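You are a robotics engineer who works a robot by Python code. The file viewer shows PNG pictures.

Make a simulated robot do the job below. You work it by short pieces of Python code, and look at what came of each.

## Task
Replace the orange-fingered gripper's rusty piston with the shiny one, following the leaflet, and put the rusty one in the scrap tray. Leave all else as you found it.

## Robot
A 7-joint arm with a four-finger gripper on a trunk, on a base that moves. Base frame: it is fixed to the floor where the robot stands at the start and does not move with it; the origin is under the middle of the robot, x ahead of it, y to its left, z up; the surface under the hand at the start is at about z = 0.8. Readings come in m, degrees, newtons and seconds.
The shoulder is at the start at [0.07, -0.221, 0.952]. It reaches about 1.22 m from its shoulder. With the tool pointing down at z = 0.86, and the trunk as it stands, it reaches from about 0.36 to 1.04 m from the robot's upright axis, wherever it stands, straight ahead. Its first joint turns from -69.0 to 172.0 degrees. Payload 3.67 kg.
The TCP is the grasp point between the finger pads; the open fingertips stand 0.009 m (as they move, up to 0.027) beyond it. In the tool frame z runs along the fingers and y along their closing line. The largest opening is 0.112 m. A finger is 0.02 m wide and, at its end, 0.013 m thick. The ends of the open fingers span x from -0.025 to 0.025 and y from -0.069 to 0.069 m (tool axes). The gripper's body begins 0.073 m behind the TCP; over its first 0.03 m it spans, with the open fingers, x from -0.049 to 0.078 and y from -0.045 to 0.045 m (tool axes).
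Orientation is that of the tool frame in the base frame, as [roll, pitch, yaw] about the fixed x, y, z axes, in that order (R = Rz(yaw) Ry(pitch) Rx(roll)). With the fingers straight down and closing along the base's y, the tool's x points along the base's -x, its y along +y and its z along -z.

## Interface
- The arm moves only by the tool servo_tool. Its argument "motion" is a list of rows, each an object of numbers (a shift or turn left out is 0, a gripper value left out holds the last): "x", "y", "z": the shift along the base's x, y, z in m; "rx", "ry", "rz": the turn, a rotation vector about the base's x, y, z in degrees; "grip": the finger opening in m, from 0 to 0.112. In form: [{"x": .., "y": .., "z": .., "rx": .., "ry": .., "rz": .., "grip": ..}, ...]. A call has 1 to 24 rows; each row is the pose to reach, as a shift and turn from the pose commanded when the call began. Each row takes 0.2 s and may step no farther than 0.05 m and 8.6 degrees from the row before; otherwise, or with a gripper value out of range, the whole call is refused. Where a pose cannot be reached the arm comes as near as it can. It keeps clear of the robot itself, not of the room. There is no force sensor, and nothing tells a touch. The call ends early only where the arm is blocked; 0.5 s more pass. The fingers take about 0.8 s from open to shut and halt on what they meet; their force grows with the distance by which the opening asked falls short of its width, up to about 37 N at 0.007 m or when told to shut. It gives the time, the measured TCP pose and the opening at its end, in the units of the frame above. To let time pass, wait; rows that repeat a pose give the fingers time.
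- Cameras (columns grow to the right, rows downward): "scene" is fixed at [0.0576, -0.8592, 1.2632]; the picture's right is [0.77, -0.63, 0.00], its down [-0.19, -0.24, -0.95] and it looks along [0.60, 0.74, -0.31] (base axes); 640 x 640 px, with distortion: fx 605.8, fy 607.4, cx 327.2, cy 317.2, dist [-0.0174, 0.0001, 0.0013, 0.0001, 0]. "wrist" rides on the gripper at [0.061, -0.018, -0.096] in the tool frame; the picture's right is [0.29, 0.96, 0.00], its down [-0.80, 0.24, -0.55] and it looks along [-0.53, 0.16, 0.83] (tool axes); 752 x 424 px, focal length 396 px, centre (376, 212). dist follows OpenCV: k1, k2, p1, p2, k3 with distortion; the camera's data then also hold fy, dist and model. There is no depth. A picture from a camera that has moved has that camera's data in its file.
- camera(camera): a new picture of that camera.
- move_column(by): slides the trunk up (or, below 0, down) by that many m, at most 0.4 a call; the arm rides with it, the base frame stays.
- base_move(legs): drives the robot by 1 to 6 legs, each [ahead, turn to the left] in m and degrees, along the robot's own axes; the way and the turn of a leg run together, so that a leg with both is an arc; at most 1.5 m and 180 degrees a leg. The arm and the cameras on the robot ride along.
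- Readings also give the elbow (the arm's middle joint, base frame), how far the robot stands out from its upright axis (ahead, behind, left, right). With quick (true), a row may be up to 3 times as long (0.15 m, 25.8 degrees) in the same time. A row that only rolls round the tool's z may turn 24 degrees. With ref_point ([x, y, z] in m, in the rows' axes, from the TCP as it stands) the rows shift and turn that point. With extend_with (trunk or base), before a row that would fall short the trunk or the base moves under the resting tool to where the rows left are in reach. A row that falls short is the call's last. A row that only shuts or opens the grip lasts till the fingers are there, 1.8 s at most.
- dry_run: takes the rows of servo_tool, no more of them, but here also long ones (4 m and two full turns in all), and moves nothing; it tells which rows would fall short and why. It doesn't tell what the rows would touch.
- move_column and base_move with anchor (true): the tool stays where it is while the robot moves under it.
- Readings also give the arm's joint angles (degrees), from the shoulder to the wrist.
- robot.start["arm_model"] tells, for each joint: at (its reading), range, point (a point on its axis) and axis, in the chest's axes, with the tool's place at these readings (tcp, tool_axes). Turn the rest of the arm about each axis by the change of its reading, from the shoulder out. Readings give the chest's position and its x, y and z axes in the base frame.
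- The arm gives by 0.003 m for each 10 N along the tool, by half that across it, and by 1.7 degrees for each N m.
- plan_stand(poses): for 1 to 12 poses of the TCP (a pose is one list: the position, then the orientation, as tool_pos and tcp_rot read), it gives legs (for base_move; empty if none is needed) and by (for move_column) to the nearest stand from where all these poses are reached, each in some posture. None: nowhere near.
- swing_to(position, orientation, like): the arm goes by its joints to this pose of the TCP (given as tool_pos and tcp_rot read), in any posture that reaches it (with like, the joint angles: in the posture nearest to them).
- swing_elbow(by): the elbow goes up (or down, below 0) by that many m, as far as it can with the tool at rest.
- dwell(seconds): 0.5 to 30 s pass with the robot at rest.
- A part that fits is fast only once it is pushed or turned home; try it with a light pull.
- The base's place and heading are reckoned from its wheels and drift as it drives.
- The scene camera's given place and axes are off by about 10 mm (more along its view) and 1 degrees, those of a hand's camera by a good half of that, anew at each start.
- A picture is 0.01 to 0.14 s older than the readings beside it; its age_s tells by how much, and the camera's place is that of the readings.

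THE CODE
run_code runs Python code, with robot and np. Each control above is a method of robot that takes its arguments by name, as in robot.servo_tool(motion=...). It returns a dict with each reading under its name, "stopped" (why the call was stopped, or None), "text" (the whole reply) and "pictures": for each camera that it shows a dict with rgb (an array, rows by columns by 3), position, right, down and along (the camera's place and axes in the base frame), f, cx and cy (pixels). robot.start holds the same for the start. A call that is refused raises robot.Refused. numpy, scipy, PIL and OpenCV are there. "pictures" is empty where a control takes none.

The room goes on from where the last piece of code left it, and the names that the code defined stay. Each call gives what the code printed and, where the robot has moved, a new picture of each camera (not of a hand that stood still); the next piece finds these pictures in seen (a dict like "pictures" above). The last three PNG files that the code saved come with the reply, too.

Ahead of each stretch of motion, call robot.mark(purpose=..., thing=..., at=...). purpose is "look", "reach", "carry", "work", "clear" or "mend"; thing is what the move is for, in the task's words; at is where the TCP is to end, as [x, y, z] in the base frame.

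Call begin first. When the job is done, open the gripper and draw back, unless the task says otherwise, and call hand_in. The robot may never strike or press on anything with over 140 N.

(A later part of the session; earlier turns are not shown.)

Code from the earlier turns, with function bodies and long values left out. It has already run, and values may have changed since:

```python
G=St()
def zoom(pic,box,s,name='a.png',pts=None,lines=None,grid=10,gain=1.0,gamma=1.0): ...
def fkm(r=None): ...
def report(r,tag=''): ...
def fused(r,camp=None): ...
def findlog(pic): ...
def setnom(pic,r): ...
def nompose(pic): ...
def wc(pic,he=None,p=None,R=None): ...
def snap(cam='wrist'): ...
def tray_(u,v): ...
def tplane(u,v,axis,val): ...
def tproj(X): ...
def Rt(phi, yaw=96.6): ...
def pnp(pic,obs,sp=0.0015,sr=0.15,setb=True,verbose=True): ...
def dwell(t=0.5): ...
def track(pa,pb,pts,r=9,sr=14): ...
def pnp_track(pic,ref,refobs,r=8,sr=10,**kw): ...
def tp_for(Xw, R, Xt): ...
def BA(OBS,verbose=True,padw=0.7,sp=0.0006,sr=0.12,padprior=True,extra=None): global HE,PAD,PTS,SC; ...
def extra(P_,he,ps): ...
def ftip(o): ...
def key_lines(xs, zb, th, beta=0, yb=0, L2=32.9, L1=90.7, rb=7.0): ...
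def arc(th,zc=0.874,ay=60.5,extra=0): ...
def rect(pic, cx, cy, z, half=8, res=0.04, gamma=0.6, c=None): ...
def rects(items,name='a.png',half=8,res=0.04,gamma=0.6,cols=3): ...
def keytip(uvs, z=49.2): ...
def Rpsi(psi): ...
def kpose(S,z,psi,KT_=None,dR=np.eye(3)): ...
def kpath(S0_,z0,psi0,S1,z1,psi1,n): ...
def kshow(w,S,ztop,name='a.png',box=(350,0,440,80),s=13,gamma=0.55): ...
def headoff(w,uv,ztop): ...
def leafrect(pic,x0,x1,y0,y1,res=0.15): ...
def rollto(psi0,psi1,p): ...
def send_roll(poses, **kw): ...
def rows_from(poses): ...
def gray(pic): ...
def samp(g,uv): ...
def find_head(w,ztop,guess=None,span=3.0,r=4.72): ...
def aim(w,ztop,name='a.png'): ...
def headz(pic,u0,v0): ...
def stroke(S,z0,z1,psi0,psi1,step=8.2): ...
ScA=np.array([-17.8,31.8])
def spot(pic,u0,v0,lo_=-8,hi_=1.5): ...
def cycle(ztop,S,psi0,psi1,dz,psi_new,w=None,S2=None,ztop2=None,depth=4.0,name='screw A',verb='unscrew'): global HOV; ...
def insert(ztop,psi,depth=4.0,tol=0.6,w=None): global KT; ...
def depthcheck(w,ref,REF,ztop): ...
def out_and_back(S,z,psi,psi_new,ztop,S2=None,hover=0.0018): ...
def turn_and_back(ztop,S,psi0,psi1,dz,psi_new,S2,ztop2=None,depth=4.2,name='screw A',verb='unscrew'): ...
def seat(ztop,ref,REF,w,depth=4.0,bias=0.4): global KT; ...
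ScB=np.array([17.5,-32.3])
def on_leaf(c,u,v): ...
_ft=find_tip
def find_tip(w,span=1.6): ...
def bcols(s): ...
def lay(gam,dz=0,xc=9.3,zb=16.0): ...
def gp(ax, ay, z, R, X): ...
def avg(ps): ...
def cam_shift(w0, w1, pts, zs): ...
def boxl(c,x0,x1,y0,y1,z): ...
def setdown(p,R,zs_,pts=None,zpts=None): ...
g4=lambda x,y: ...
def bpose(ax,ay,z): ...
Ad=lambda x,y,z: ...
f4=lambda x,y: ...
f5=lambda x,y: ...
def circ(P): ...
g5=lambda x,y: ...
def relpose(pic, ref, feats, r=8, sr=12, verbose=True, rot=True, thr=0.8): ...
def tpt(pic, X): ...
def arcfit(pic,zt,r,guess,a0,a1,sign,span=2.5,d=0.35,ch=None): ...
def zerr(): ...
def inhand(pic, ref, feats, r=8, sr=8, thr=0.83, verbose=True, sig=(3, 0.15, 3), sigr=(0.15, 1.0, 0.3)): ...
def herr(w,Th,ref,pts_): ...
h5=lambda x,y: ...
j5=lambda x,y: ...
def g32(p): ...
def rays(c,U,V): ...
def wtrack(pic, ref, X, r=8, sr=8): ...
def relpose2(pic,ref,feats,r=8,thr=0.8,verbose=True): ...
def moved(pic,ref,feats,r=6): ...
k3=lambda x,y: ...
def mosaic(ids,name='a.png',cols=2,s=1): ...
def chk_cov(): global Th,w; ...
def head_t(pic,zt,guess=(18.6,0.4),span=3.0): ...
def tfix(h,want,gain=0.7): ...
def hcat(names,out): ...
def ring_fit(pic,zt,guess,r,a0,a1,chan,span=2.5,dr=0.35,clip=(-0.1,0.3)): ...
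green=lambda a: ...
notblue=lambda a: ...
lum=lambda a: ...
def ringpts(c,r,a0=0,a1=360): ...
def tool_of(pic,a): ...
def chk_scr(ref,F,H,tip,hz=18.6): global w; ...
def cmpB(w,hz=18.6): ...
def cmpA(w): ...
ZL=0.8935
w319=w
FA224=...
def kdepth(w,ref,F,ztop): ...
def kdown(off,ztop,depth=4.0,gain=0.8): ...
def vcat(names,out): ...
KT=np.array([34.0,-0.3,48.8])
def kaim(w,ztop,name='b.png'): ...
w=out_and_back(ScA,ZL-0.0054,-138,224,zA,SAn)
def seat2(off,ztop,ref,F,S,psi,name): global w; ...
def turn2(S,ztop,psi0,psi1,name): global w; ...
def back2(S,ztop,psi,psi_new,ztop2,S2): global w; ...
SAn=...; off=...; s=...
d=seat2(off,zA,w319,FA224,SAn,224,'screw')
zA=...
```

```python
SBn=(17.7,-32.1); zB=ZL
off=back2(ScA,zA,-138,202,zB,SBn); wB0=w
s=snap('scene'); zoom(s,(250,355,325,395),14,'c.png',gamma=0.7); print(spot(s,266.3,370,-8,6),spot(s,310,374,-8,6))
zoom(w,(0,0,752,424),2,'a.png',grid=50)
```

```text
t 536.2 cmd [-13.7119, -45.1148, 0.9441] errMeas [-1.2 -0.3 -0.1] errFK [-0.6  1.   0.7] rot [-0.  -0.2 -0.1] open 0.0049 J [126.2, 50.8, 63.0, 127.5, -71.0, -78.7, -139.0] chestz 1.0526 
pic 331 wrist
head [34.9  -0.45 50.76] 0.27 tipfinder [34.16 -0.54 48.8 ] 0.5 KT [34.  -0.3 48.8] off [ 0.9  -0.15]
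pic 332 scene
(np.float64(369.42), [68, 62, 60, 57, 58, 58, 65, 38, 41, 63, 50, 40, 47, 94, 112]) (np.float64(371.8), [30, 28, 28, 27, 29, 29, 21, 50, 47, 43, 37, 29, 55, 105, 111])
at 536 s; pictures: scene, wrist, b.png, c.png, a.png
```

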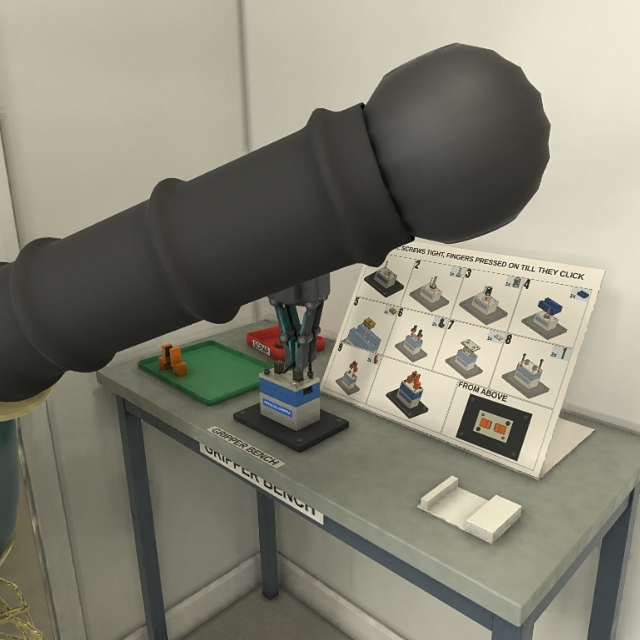

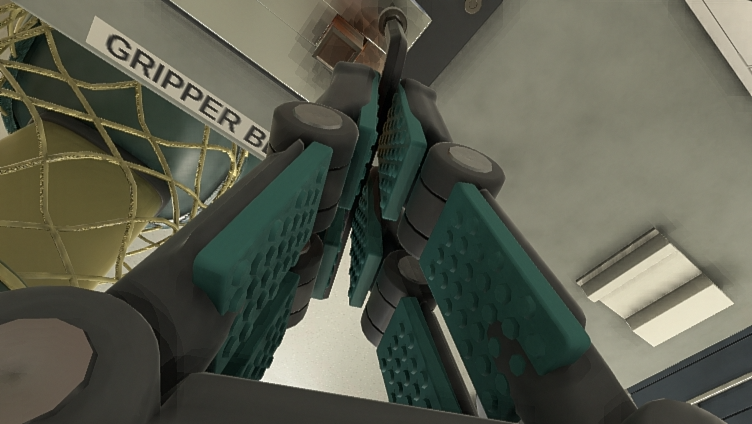

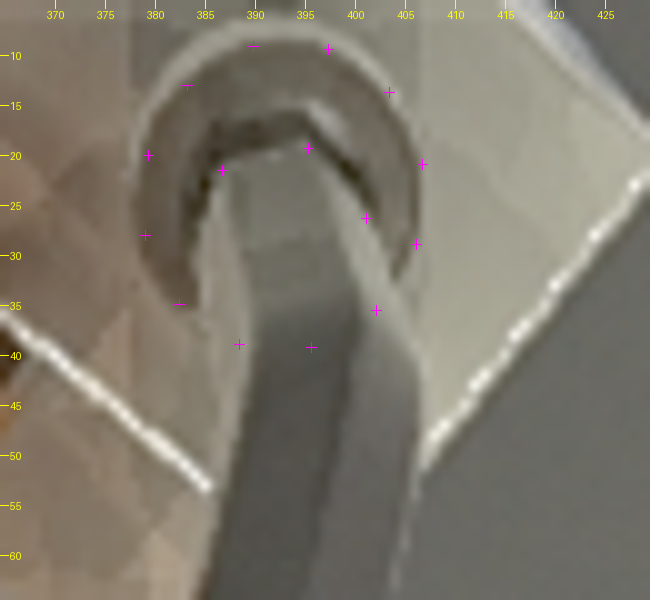

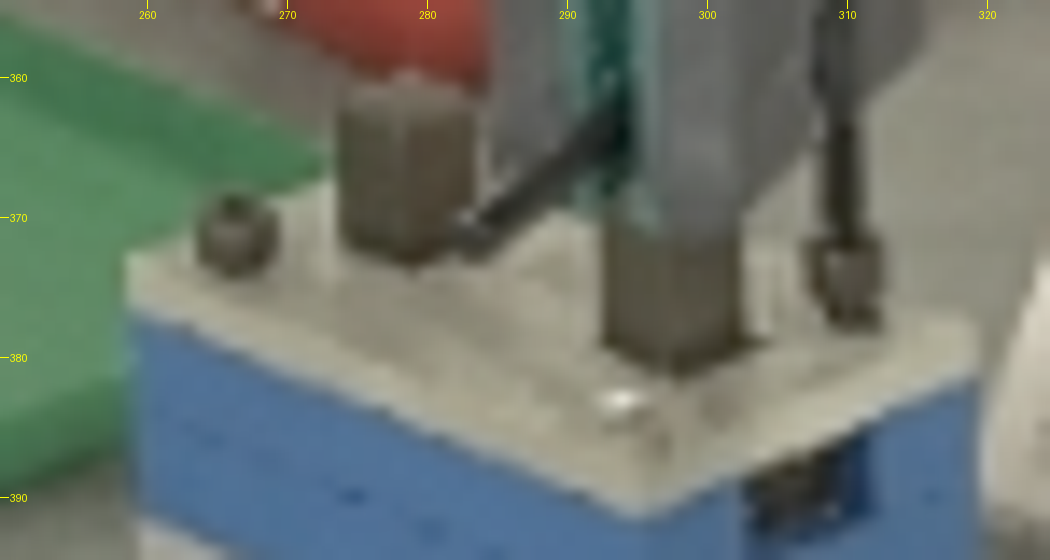

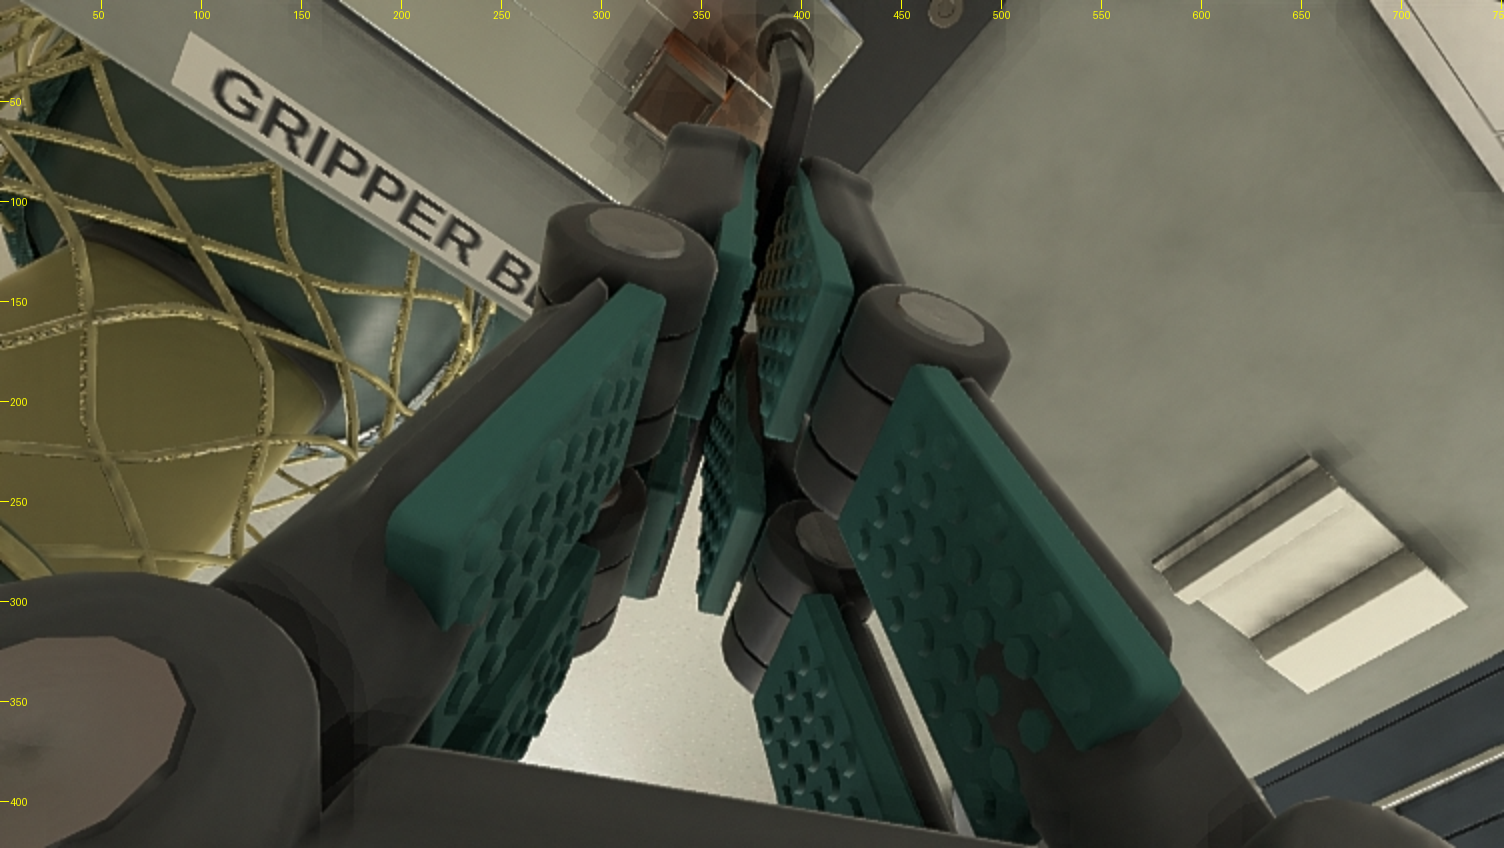

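```python
FB202=[((95,17),0.8006),((87,41),0.8006),((120,50),0.8006),((160,72),0.8006),((200,97),0.8006),((228,116),0.8006),((430,20),0.884),((313,55),0.903),((337,16),0.884),((733,302),0.8167),((654,345),0.8167),((577,283),0.8167),((655,228),0.8167)]
d=seat2((0.8,-0.05),zB,wB0,FB202,SBn,202,'screw'); zoom(w,(365,5,430,65),10,'b.png',gamma=0.55,grid=5)
if d>2.6:
    zB=turn2(ScB,zB,202,-138,'screw'); wB1=w; print(zerr()); zoom(w,(365,5,430,65),10,'a.png',gamma=0.55,grid=5)
    kdepth(wB1,wB0,FB202,zB)
    zoom(w,(0,0,752,424),2,'c.png',grid=50)
```

```text
t 537.2 cmd [-13.1335, -44.8379, 0.9383] errMeas [-0.6 -0.1  2. ] errFK [-0.7  0.8  2.4] rot [ 0.1 -0.3  0. ] open 0.0049 J [126.0, 50.8, 62.7, 127.6, -71.4, -78.2, -139.1] chestz 1.0527 
pic 333 wrist
rel2 333 to 331 dA [ 0.53  0.08 -3.75] drot [ 0.1  -0.15  0.1 ] match [0.99 0.99 0.98 1.   0.99 0.98 0.95 0.95 0.97 0.99 0.99 0.94 0.92] res [0.1 0.  0.  0.  0.1 0.  0.2 0.1 0.1 0.2 0.1 0.1 0.2]
tip [ 18.0017 -31.7301   0.8919] depth 1.61 zerr [2.  2.4]
at 537 s; pictures: scene, wrist, b.png
```

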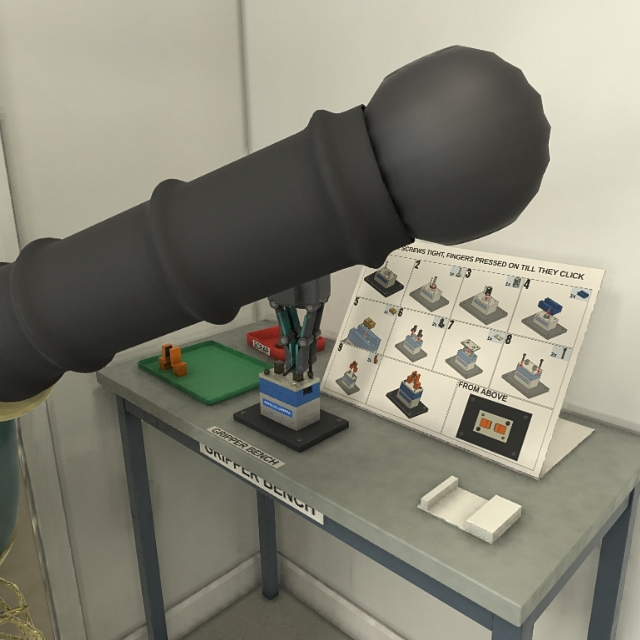

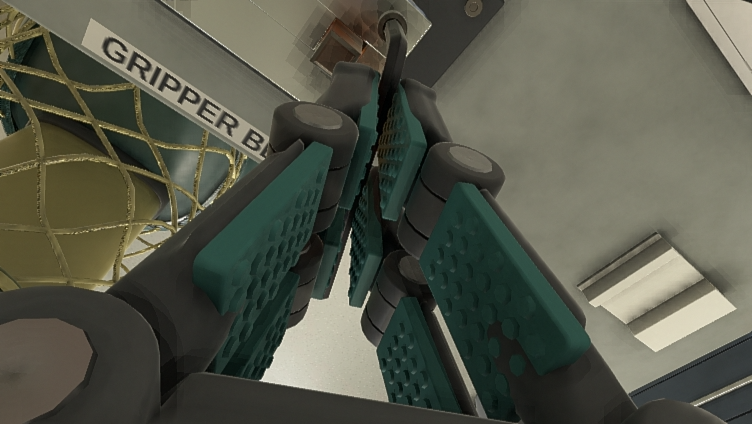

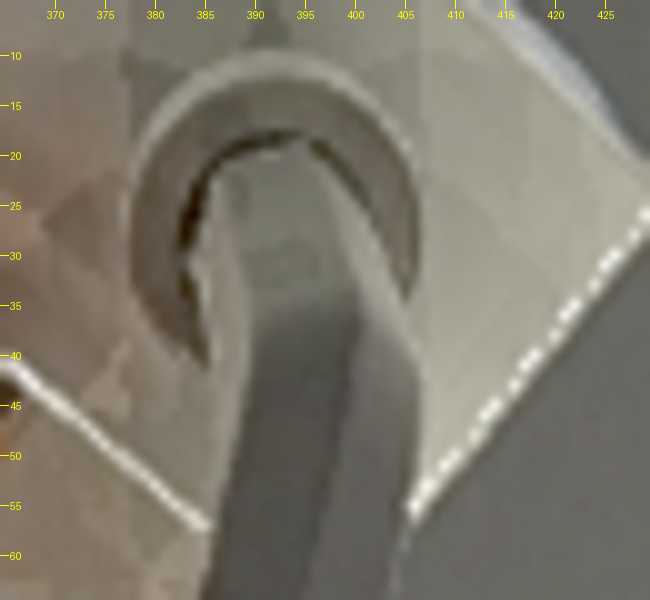

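```python
robot.mark(purpose='work',thing='screw: tighten with the hex key',at=kpose(ScB,zB-0.0052,-138)[0].tolist())
w=stroke((17.75,-32.15),zB-0.0041,zB-0.0042,202,178,step=4)
d=kdepth(w,wB0,FB202,zB); zoom(w,(365,5,430,65),10,'b.png',gamma=0.55,grid=5)
```

```text
t 538.7 cmd [-16.1077, -31.1815, 0.9381] errMeas [-0.5 -0.8  0.2] errFK [-0.6  0.   1.8] rot [-0.  -0.   0.1] open 0.0049 J [127.2, 48.9, 61.4, 127.9, -70.5, -76.7, -114.1] chestz 1.0502 
pic 334 wrist
rel2 334 to 331 dA [-2.25 13.86 -6.4 ] drot [ -0.31   0.15 -23.76] match [ 0.99  0.99  0.97  0.99  0.7  -0.06  0.93  0.35  0.83  0.48 -0.5   0.9   0.01] res [0.1 0.1 0.  0.1 0.2 0.3 0.1]
tip [ 17.4948 -32.128    0.889 ] depth 4.49 zerr [0.2 1.8]
at 539 s; pictures: scene, wrist, b.png
```

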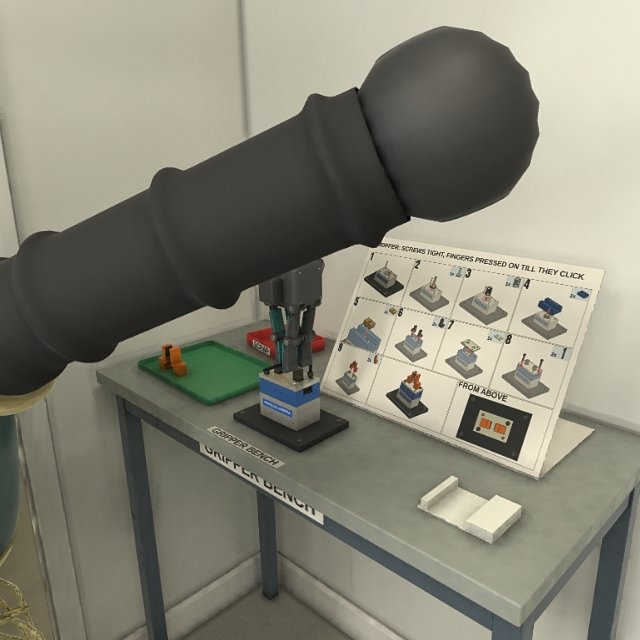

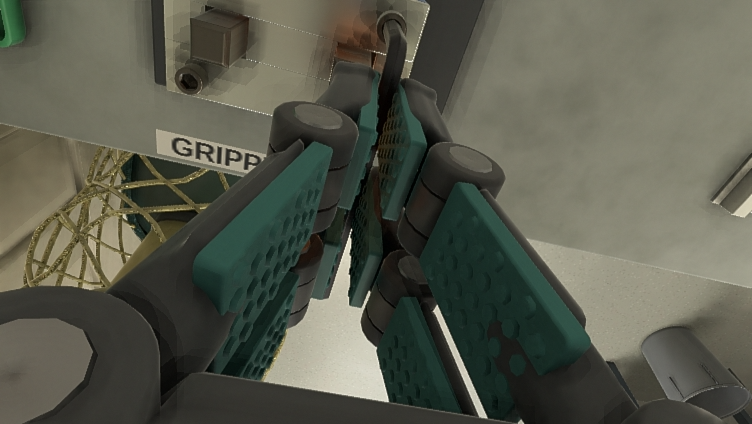

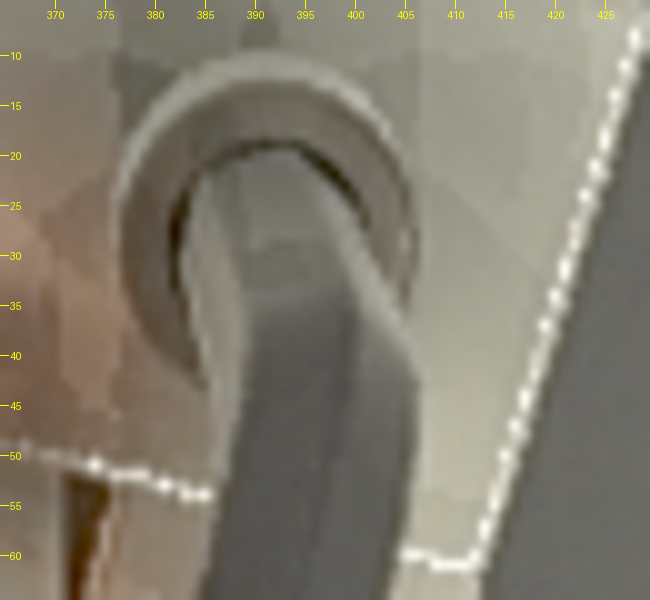

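```python
w=stroke(ScB,zB-0.0042,zB-0.0052,178,-138); zB=ZL-0.00095; wB1=w; print(zerr()); zoom(w,(365,5,430,65),10,'a.png',gamma=0.55,grid=5)
print(find_head(w,zB,KT[:2],1.5))
if abs(G.last['opening']-0.0049)<0.0004:
    SBn=(17.9,-31.9)
    off=back2(ScB,zB,-138,224,zB,SBn); wB2=w
    s=snap('scene'); print(spot(s,310,374,-8,6)); zoom(w,(0,0,752,424),2,'c.png',grid=50)
```

```text
t 547.3 cmd [-7.5662, -55.2734, 0.9371] errMeas [-0.2  0.8  1. ] errFK [-0.6  0.8 -0.2] rot [-0.1 -0.2 -0.2] open 0.0049 J [159.9, 9.8, 11.1, 126.9, -22.1, -36.7, 156.9] chestz 1.0525 
pic 335 wrist
(np.float64(1.000000000000112), np.float64(-0.24555946656845684))
(array([34.45  , -0.55  , 44.7386]), np.float64(0.2726488370728769))
 t 553.1 cmd [-6.3492, -55.7342, 0.9432] errMeas [-0.4 -0.4  0.6] errFK [-0.6  1.1  0.5] rot [ 0.  -0.1 -0.2] open 0.0049 J [125.7, 51.6, 63.0, 126.5, -71.4, -79.3, -162.4] chestz 1.0518 
pic 336 wrist
head [34.3  -0.1  50.86] 0.29 tipfinder [34.28 -0.7  48.8 ] 0.49 KT [34.  -0.3 48.8] off [0.3 0.2]
pic 337 scene
(np.float64(376.84), [42, 38, 38, 42, 46, 46, 43, 54, 45, 49, 42, 35, 58, 97, 110])
at 553 s; pictures: scene, wrist, a.png, b.png, c.png
```

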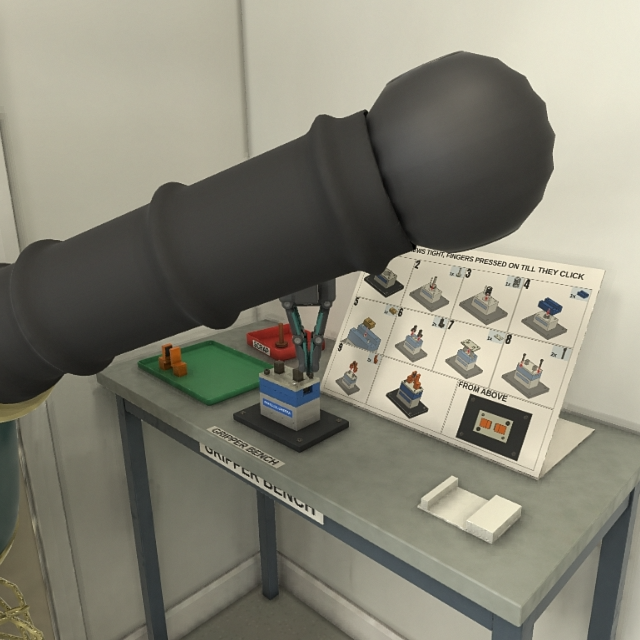

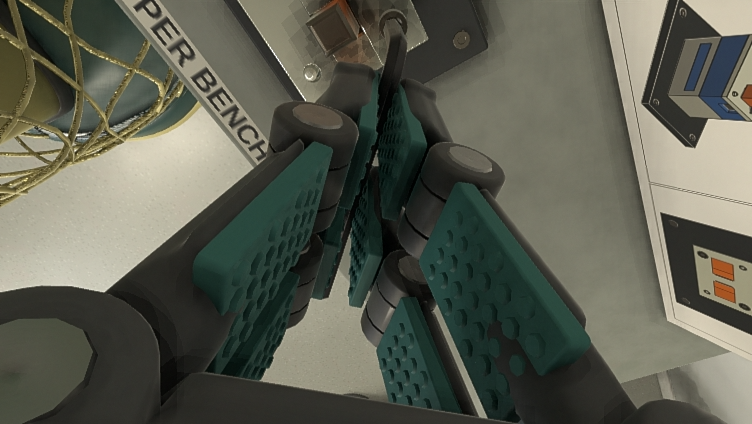

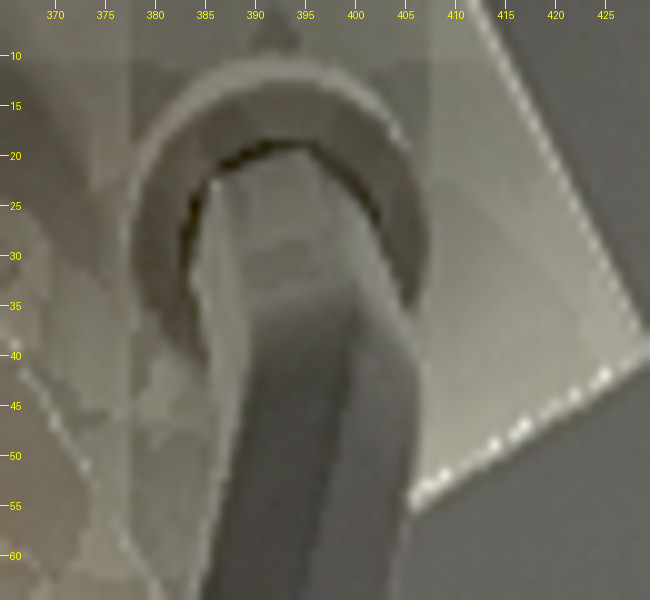

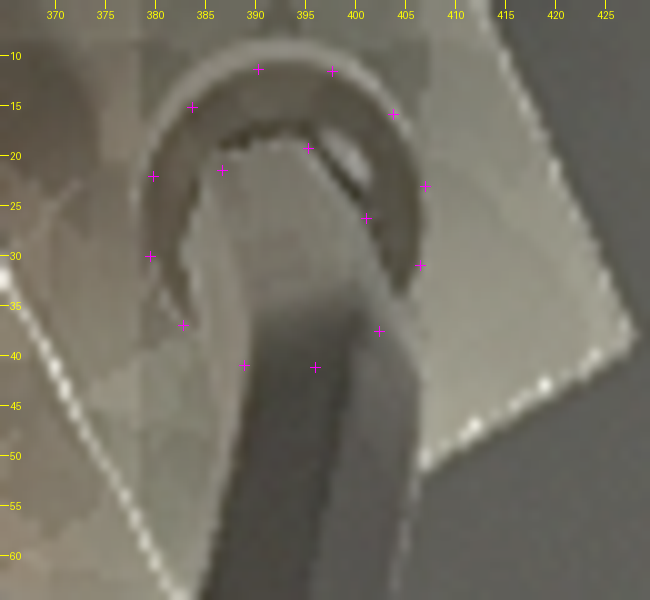

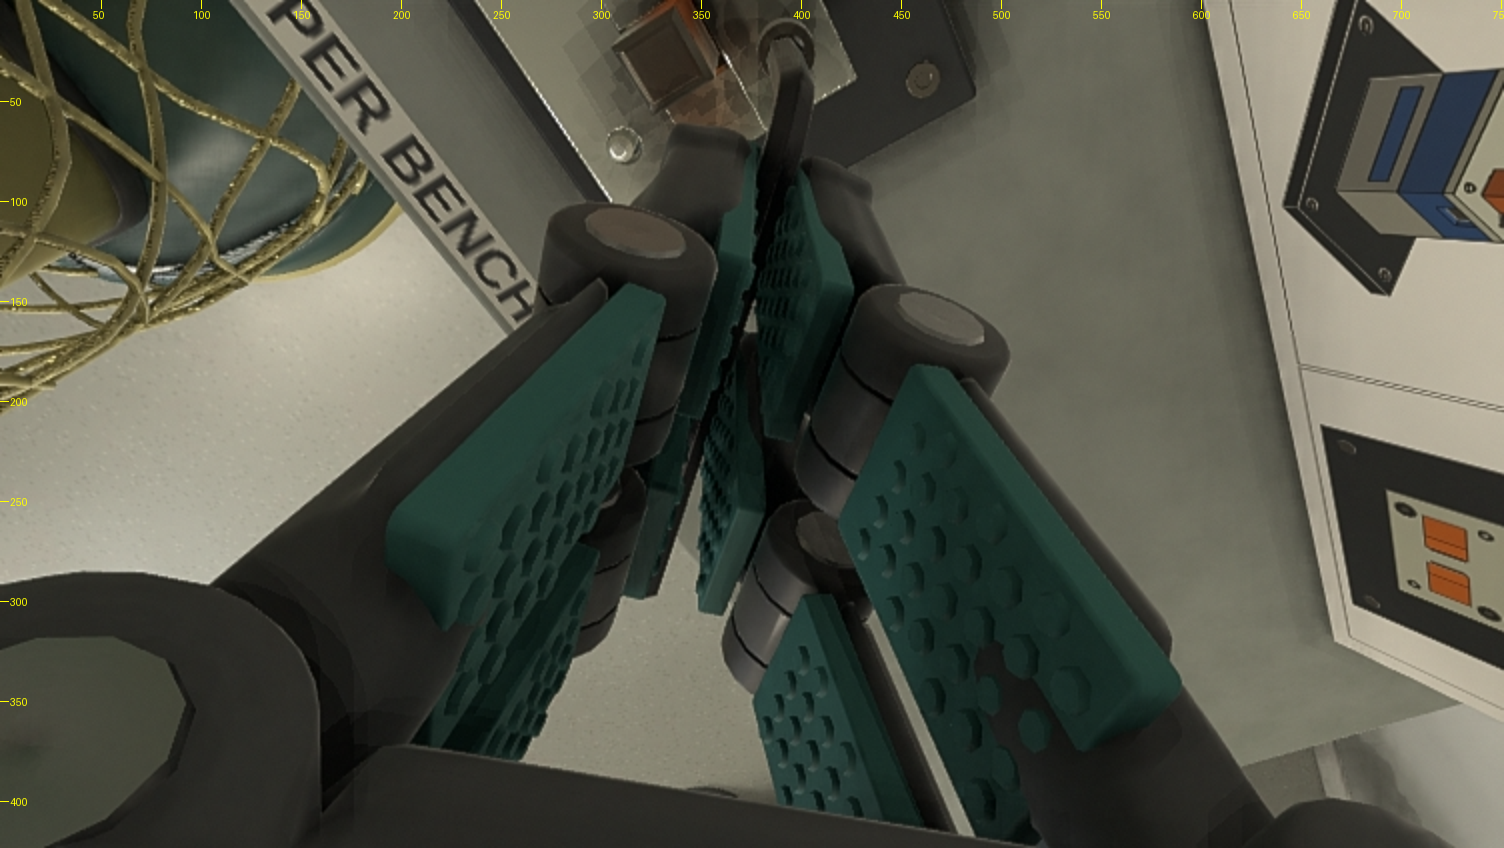

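```python
KT=np.array([34.35,-0.6,48.8])
FB224=[((150,18),0.8006),((177,48),0.8006),((205,80),0.8006),((237,120),0.8006),((253,143),0.8006),((461,39),0.812),((311,73),0.886),((427,39),0.884),((486,47),0.812),((643,103),0.822),((691,143),0.84),((662,214),0.814),((677,301),0.814),((667,319),0.803),((650,183),0.808)]
kdepth(wB1,wB2,FB224,zB)
d=seat2((0.0,0.55),zB,wB2,FB224,SBn,224,'screw'); zoom(w,(365,5,430,65),10,'b.png',gamma=0.55,grid=5)
if d>2.4:
    zB=turn2(ScB,zB,224,-138,'screw'); kdepth(w,wB2,FB224,zB); zoom(w,(365,5,430,65),10,'a.png',gamma=0.55,grid=5); print(find_head(w,zB,KT[:2],1.5))
    if abs(G.last['opening']-0.0049)<0.0004:
        off=back2(ScB,zB,-138,224,zB,SBn)
        s=snap('scene'); zoom(s,(250,355,325,395),14,'c.png',gamma=0.7); print(spot(s,310,374,-8,6))
```

```text
rel2 335 to 336 dA [-0.77  0.68 -6.49] drot [-0.23 -0.17 -2.07] match [1.   0.99 0.98 0.99 0.99 0.83 0.85 0.97 0.99 0.99 0.99 1.   0.99 0.98 0.97] res [0.1 0.  0.  0.1 0.1 0.  0.3 0.1 0.1 0.1 0.1 0.1 0.1 0.1 0.1]
tip [ 18.0579 -31.7043   0.8881] depth 4.4 zerr [0.6 0.5]
 t 554.4 cmd [-6.0435, -56.0507, 0.9373] errMeas [-0.4 -0.1  2. ] errFK [-0.9  0.6 -0.3] rot [0.2 0.1 0. ] open 0.0049 J [125.3, 51.7, 62.6, 126.6, -71.8, -78.8, -162.7] chestz 1.0518 
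pic 338 wrist
rel2 338 to 336 dA [ 0.58 -0.92 -5.83] drot [0.19 0.08 0.16] match [0.99 0.98 0.98 0.99 0.99 0.89 0.93 0.95 0.99 0.99 0.99 1.   1.   0.98 0.88] res [0.1 0.1 0.  0.1 0.  0.1 0.1 0.  0.1 0.  0.1 0.  0.1 0.1 0. ]
tip [ 18.2818 -31.9865   0.8889] depth 3.68 zerr [ 2.  -0.3]
 t 564.2 cmd [-7.6255, -55.7305, 0.936] errMeas [ 1.1  1.6 -0.3] errFK [0.2 1.1 0.5] rot [ 0.2  0.1 -0.2] open 0.0049 J [160.3, 6.9, 9.1, 126.7, -15.9, -35.8, 151.0] chestz 1.0518 
pic 339 wrist
rel2 339 to 336 dA [-0.64  0.17 -7.44] drot [ 0.25  0.1  -1.95] match [0.99 0.99 0.99 0.99 0.99 0.89 0.87 0.94 0.99 0.99 0.99 0.99 0.99 0.98 0.97] res [0.1 0.1 0.  0.  0.  0.1 0.2 0.2 0.1 0.  0.1 0.  0.1 0.1 0.1]
tip [ 17.9214 -31.7486   0.8873] depth 4.26 zerr [-0.3  0.5]
(array([34.7   , -0.6   , 44.5837]), np.float64(0.2758560708143009))
 t 569.8 cmd [-6.3925, -56.1931, 0.9421] errMeas [ 0.6 -0.3  0.5] errFK [-0.2  0.2  0.7] rot [ 0.1 -0.2  0.2] open 0.0049 J [127.1, 51.3, 61.2, 126.5, -71.0, -78.2, -163.3] chestz 1.0514 
pic 340 wrist
head [34.85 -1.15 50.89] 0.24 tipfinder [34.95 -0.16 48.8 ] 0.33 KT [34.35 -0.6  48.8 ] off [ 0.5  -0.55]
pic 341 scene
(np.float64(376.68), [30, 33, 38, 37, 36, 36, 40, 45, 49, 44, 33, 30, 66, 126, 129])
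at 570 s; pictures: scene, wrist, a.png, b.png, c.png
```

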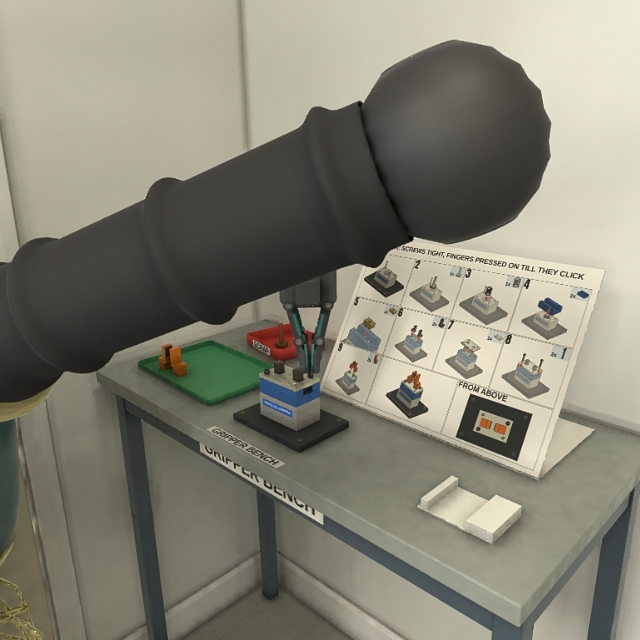

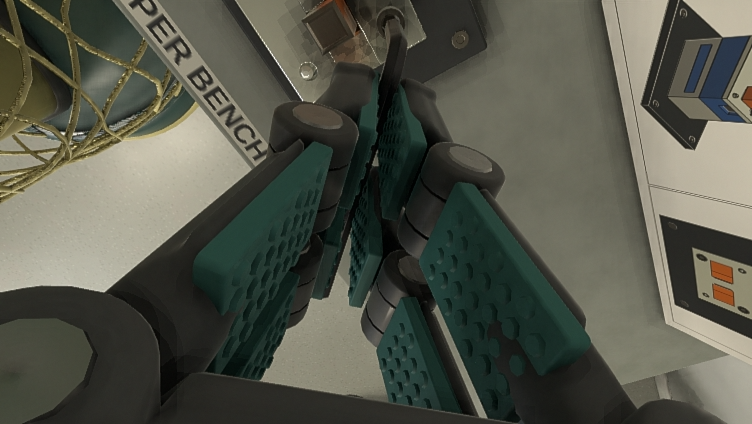

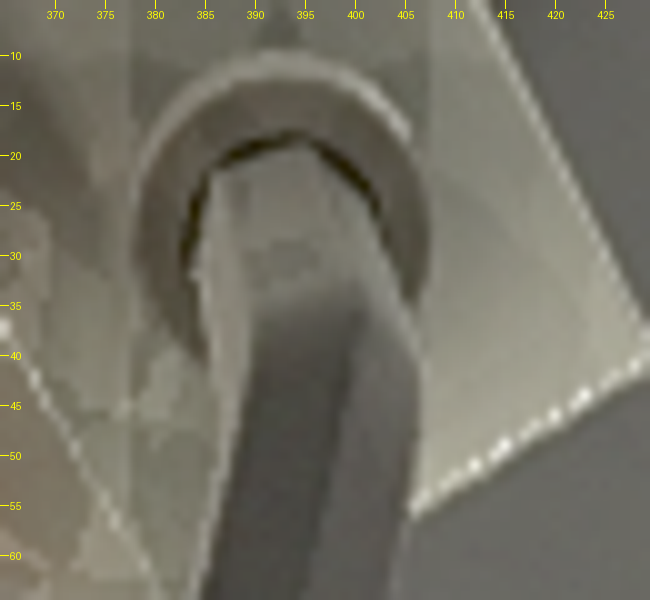

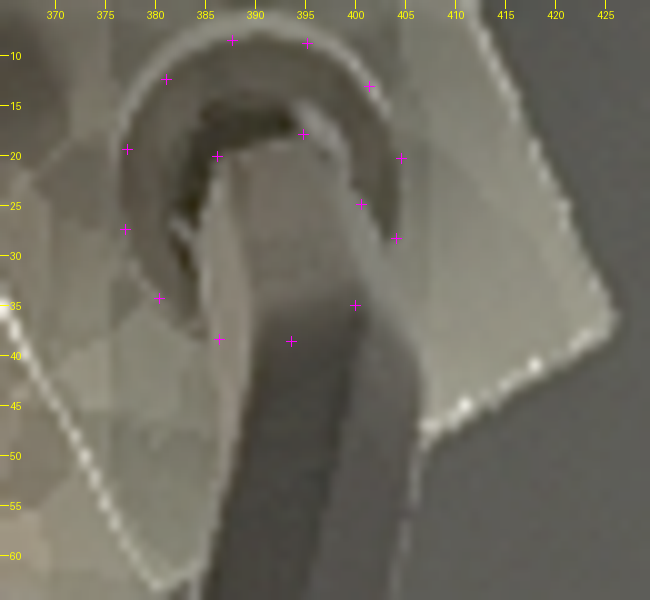

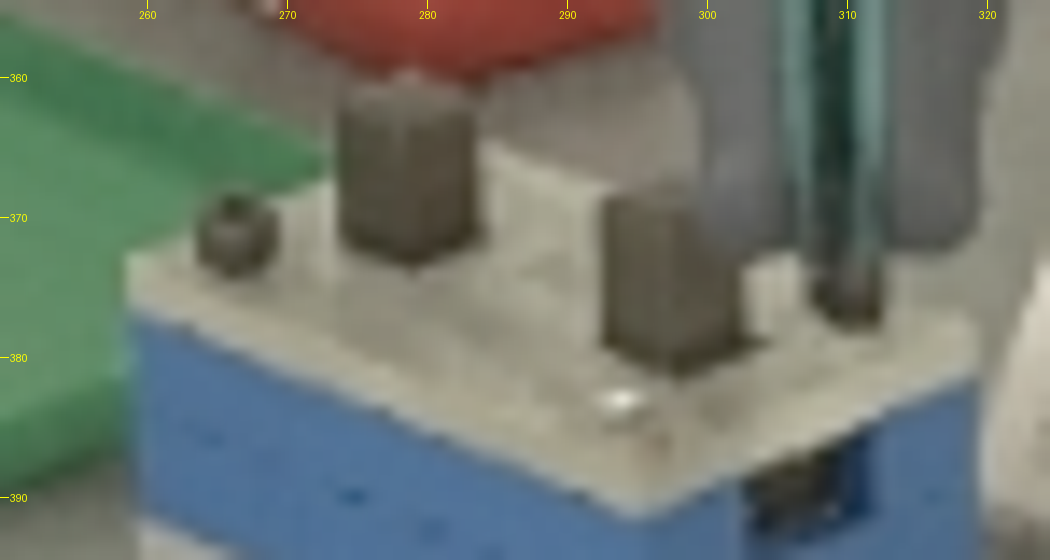

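```python
ids=[i for i in range(78,105) if G.pics[i]['rgb'].shape[0]==640]; print(ids)
names=[]
for k,i in enumerate([332,337,341]):
    zoom(G.pics[i],(302,366,318,382),24,f't{k}.png',gamma=0.7,grid=5); names.append(f't{k}.png')
hcat(names,'r1.png'); names=[]
for k,i in enumerate(ids[:5]):
    zoom(G.pics[i],(302,366,318,382),24,f't{k}.png',gamma=0.7,grid=5); names.append(f't{k}.png')
hcat(names,'r2.png'); vcat(['r1.png','r2.png'],'a.png')
np.set_printoptions(linewidth=200)
for i in [332,337,341]+ids[:5]: print(i); print(gray(G.pics[i])[373:380,305:315].round().astype(int))
```

```text
[79, 81, 86, 90, 94, 99, 104]
332
[[128 125  67  35  65  45  43  46  89 111]
 [118 129  77  32  50  47  45  45  88 114]
 [116 126  79  30  41  44  42  48  88 114]
 [107 119 103  56  30  40  38  64 107 112]
 [101 109 105  97  24  33  27  44 105 123]
 [109 109 102 100  67  50  52  57 101 126]
 [102 116 115 111 105 105 105 105 116 133]]
337
[[136  68  33  32  36  63  56  48  82 113]
 [134  68  25  26  31  52  46  41  78 115]
 [127 109  46  25  45  53  45  41  73 116]
 [121 126  89  48  40  44  39  46  83 113]
 [113 110 114  91  32  37  32  41 108 123]
 [104 102 110 122  75  53  53  58 101 123]
 [ 93 107 112 123  98  96  99 101 111 125]]
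341
[[104 118  62  40  28  45  61  53  75  90]
 [141 145  93  56  38  50  59  44  85 115]
 [137 140  85  33  31  47  51  40  80 115]
 [132 131  85  30  28  34  37  34  85 118]
 [119 117 106  75  27  31  32  30 102 126]
 [117 118 127 119  84  58  63  66 107 124]
 [104 120 128 117 129 126 122 115 113 126]]
79
[[125 124 117  94  89  93  86  93 108 109]
 [128 133  99  58  32  21  30  58  89 110]
 [125 130  89  52  60  63  62  56  91 111]
 [115 115  78  41  58  58  49  45  89 116]
 [106 105  71  29  40  43  38  37  81 122]
 [104 105  87  40  30  34  33  53 101 123]
 [110 104  97  86  93  98  97  97 106 117]]
81
[[120 117 112  97  64  36  50  64  70  77]
 [122 127  91  50  20  14  27  54  85 108]
 [122 123  84  42  48  55  54  49  87 111]
 [111 109  75  36  51  51  41  40  83 109]
 [103 102  67  25  34  34  31  31  76 113]
 [104 102  84  38  26  26  27  49  94 114]
 [107 103  94  82  87  92  87  88  99 110]]
86
[[ 41  40  40  63  29  46  41  53  53  73]
 [ 56  45  53  66  21  25  47  59  87 111]
 [ 38  39  44  45  61  72  52  47  86 113]
 [ 36  35  36  33  39  41  37  36  81 112]
 [ 66  65  65  33  32  31  26  34  88 121]
 [111 109 110  81  40  42  46  81  99 117]
 [108 102 116 100  90  92  90  97 101 103]]
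90
[[ 46  45  62  47  20  15  30  57  88 109]
 [ 42  41  59  44  73  53  50  45  79 110]
 [ 39  42  54  34  50  49  44  42  75 109]
 [ 72  72  63  31  40  43  37  33  80 113]
 [111 104 103  54  28  32  26  40 103 120]
 [101 105 119  94  40  41  45  75 103 117]
 [ 96  98 115  98  88  88  88  96 102 102]]
94
[[ 44  37  38  79  42  35  34  43  84 110]
 [ 34  30  34  72  52  52  42  40  79 110]
 [ 57  40  33  36  45  46  40  39  74 110]
 [115 104  85  44  39  42  39  44  80 107]
 [114 103 109  76  25  30  29  58 103 118]
 [ 99  99 114 106  41  40  47  82 100 118]
 [ 99  96 109  99 105  92  91  99 104 104]]
at 570 s; pictures: a.png
```

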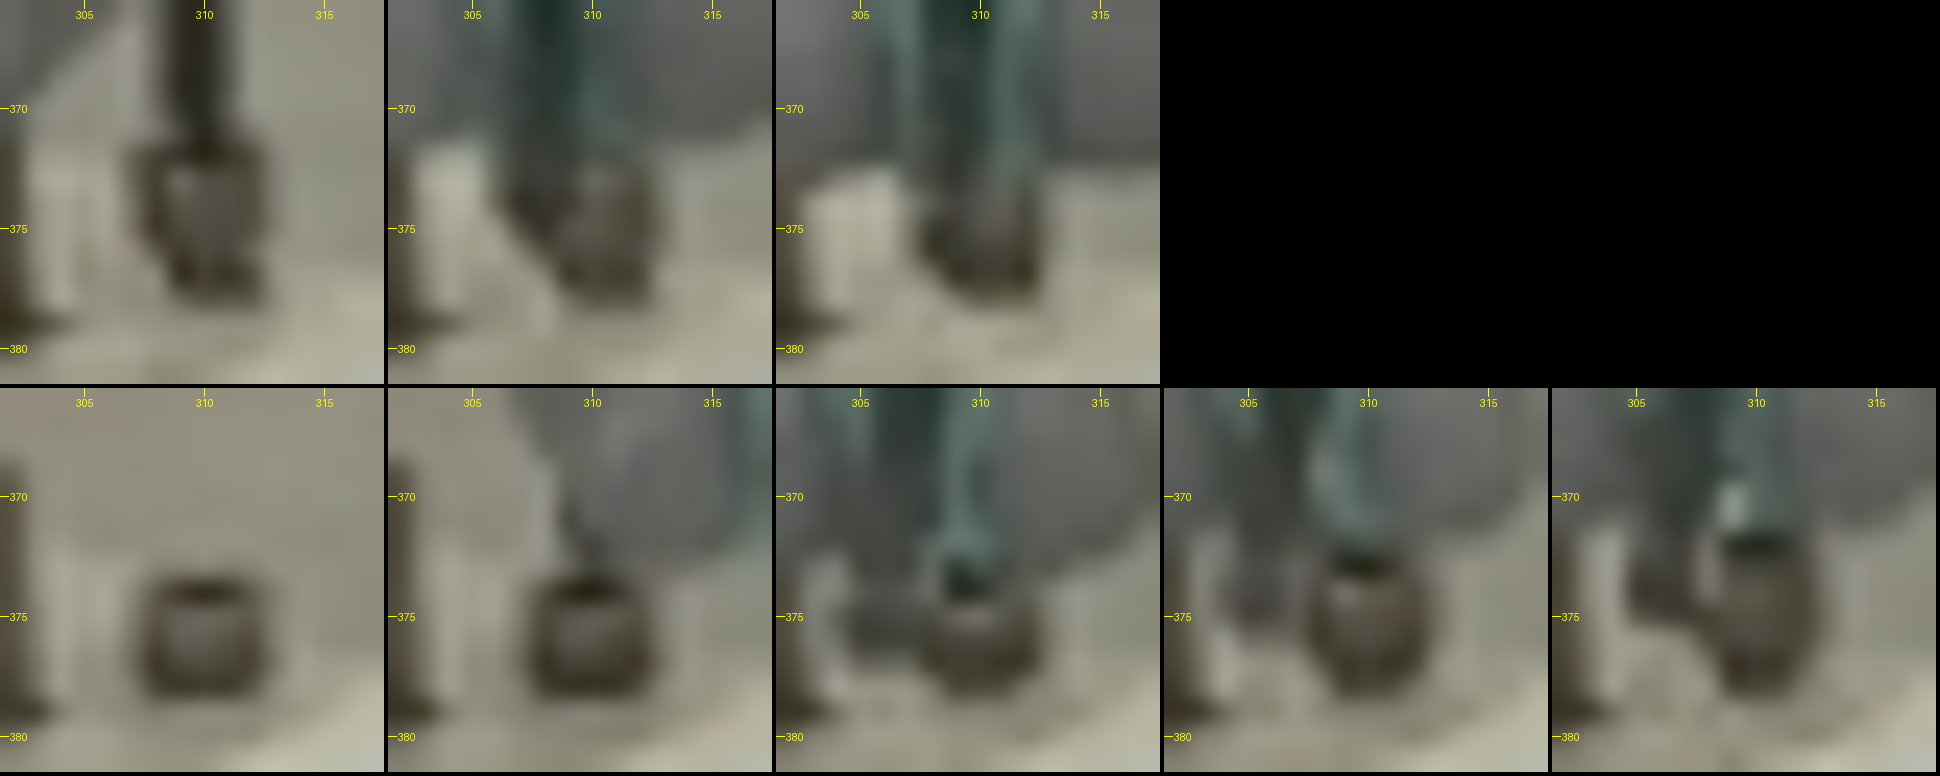

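```python
KT=np.array([34.45,-0.6,48.7])
d=seat2((0.4,-0.55),zB,wB2,FB224,SBn,224,'screw'); zoom(w,(365,5,430,65),10,'b.png',gamma=0.55,grid=5)
if d>2.4:
    zB=turn2(ScB,zB,224,-138,'screw'); kdepth(w,wB2,FB224,zB); zoom(w,(365,5,430,65),10,'a.png',gamma=0.55,grid=5); print(find_head(w,zB,KT[:2],1.5)); wB3=w
    if abs(G.last['opening']-0.0049)<0.0004:
        off=back2(ScB,zB,-138,224,zB,SBn)
        s=snap('scene'); zoom(s,(302,366,318,382),24,'c.png',gamma=0.7); print(gray(s)[373:380,305:315].round().astype(int))
```

```text
t 571.0 cmd [-6.468, -55.6543, 0.9362] errMeas [-0.7 -0.5  1.8] errFK [-0.1 -0.3  3. ] rot [ 0.4 -0.4  0.3] open 0.0049 J [126.9, 51.5, 61.0, 126.7, -71.4, -77.6, -163.4] chestz 1.0515 
pic 342 wrist
rel2 342 to 336 dA [ 0.11 -1.18 -5.08] drot [ 0.36 -0.24  0.48] match [1.   0.99 0.99 0.99 0.99 0.84 0.93 0.95 0.99 0.99 0.99 0.99 1.   0.99 0.92] res [0.  0.  0.  0.  0.  0.2 0.  0.1 0.  0.1 0.1 0.1 0.  0.1 0. ]
tip [ 18.0156 -31.8982   0.8899] depth 1.61 zerr [1.8 3. ]
at 571 s; pictures: scene, wrist, b.png
```

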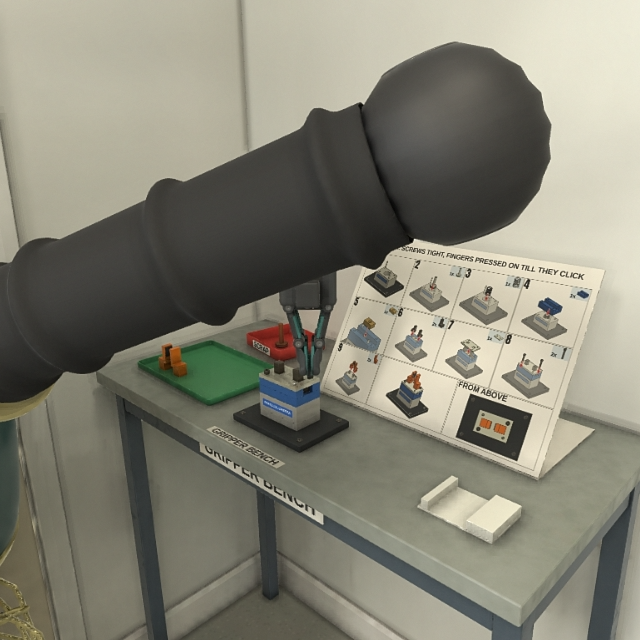

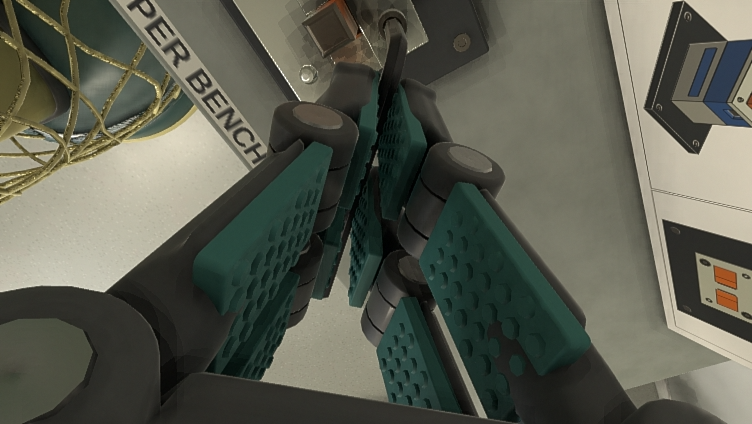

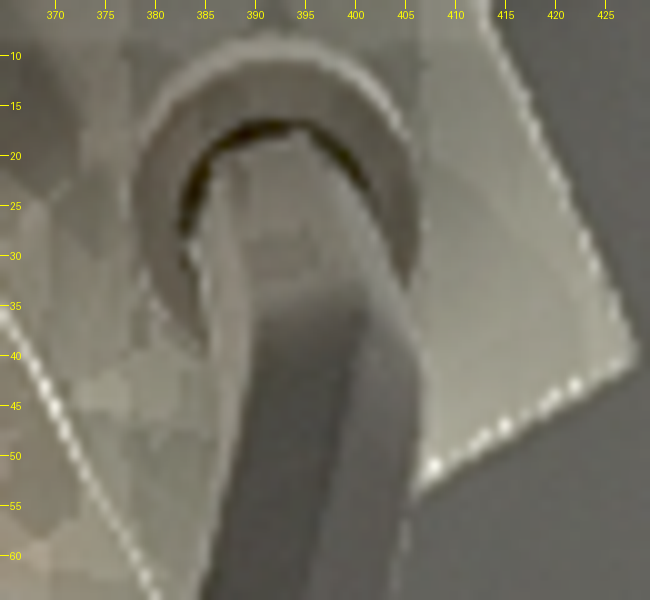

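```python
robot.mark(purpose='work',thing='screw: tighten with the hex key',at=kpose(ScB,zB-0.0052,-138)[0].tolist())
w=stroke((17.9,-32.0),zB-0.0040,zB-0.0041,224,212,step=3)
d=kdepth(w,wB2,FB224,zB); zoom(w,(365,5,430,65),10,'b.png',gamma=0.55,grid=5)
if d>2.8:
    w=stroke(ScB,zB-0.0041,zB-0.0051,212,-138); zB-=0.001; wB3=w
    kdepth(w,wB2,FB224,zB); zoom(w,(365,5,430,65),10,'a.png',gamma=0.55,grid=5); print(find_head(w,zB,KT[:2],1.5))
    if abs(G.last['opening']-0.0049)<0.0004:
        off=back2(ScB,zB,-138,223,zB,SBn)
        s=snap('scene'); zoom(s,(302,366,318,382),24,'c.png',gamma=0.7); print(gray(s)[373:380,305:315].round().astype(int))
```

```text
t 572.3 cmd [-10.9991, -50.4104, 0.9361] errMeas [-1.3 -0.9  0.8] errFK [-1.1  0.3  0.9] rot [ 0.5 -0.3  0.2] open 0.0049 J [127.5, 51.0, 60.3, 127.5, -71.2, -76.7, -150.5] chestz 1.052 
pic 343 wrist
rel2 343 to 336 dA [-4.55  4.01 -7.01] drot [  0.52  -0.28 -11.62] match [ 1.    0.99  0.99  0.7   0.26  0.89  0.59  0.97  0.98  0.99  0.84  0.99 -0.46 -0.26  0.93] res [0.  0.1 0.  0.1 0.1 0.1 0.1 0.1 0.1 0.2]
tip [ 18.0327 -32.2318   0.8881] depth 3.46 zerr [0.8 0.9]
 t 581.8 cmd [-7.6999, -55.7974, 0.9351] errMeas [ 1.   0.8 -0.6] errFK [0.6 1.6 1.2] rot [-0.  -0.4 -0. ] open 0.0049 J [160.8, 4.0, 7.5, 126.9, -11.0, -34.6, 146.3] chestz 1.0516 
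pic 344 wrist
rel2 344 to 336 dA [-0.73  0.06 -8.4 ] drot [-0.07 -0.22 -1.79] match [1.   0.99 0.98 0.99 0.99 0.81 0.93 0.96 0.99 0.99 0.99 0.99 1.   0.98 0.91] res [0.1 0.1 0.  0.1 0.1 0.  0.2 0.1 0.2 0.1 0.1 0.1 0.1 0.  0.1]
tip [ 18.1056 -32.0091   0.8864] depth 4.12 zerr [-0.6  1.2]
(array([34.8   , -0.75  , 44.7417]), np.float64(0.2736622311143915))
 t 587.6 cmd [-6.8859, -55.8337, 0.941] errMeas [-0.4 -1.  -0.6] errFK [-1.5 -0.1 -0.6] rot [-0.  -0.1 -0. ] open 0.0049 J [128.0, 51.0, 59.9, 126.8, -70.9, -77.4, -162.1] chestz 1.054 
pic 345 wrist
head [36.  -1.3 50.2] 0.25 tipfinder [34.45 -0.8  48.7 ] 0.5 KT [34.45 -0.6  48.7 ] off [ 1.55 -0.7 ]
pic 346 scene
[[ 51  48  33  37  38  47  55  42  45  51]
 [106  64  35  36  40  48  67  76  77  68]
 [128  76  45  37  54  71  56  46  88 116]
 [117  54  28  31  41  44  36  34  85 119]
 [112  64  33  29  29  33  27  28  86 127]
 [120 110  91 102  89  54  56  71 101 127]
 [104 121 119 132 131 111 116 107 112 128]]
at 588 s; pictures: scene, wrist, a.png, b.png, c.png
```

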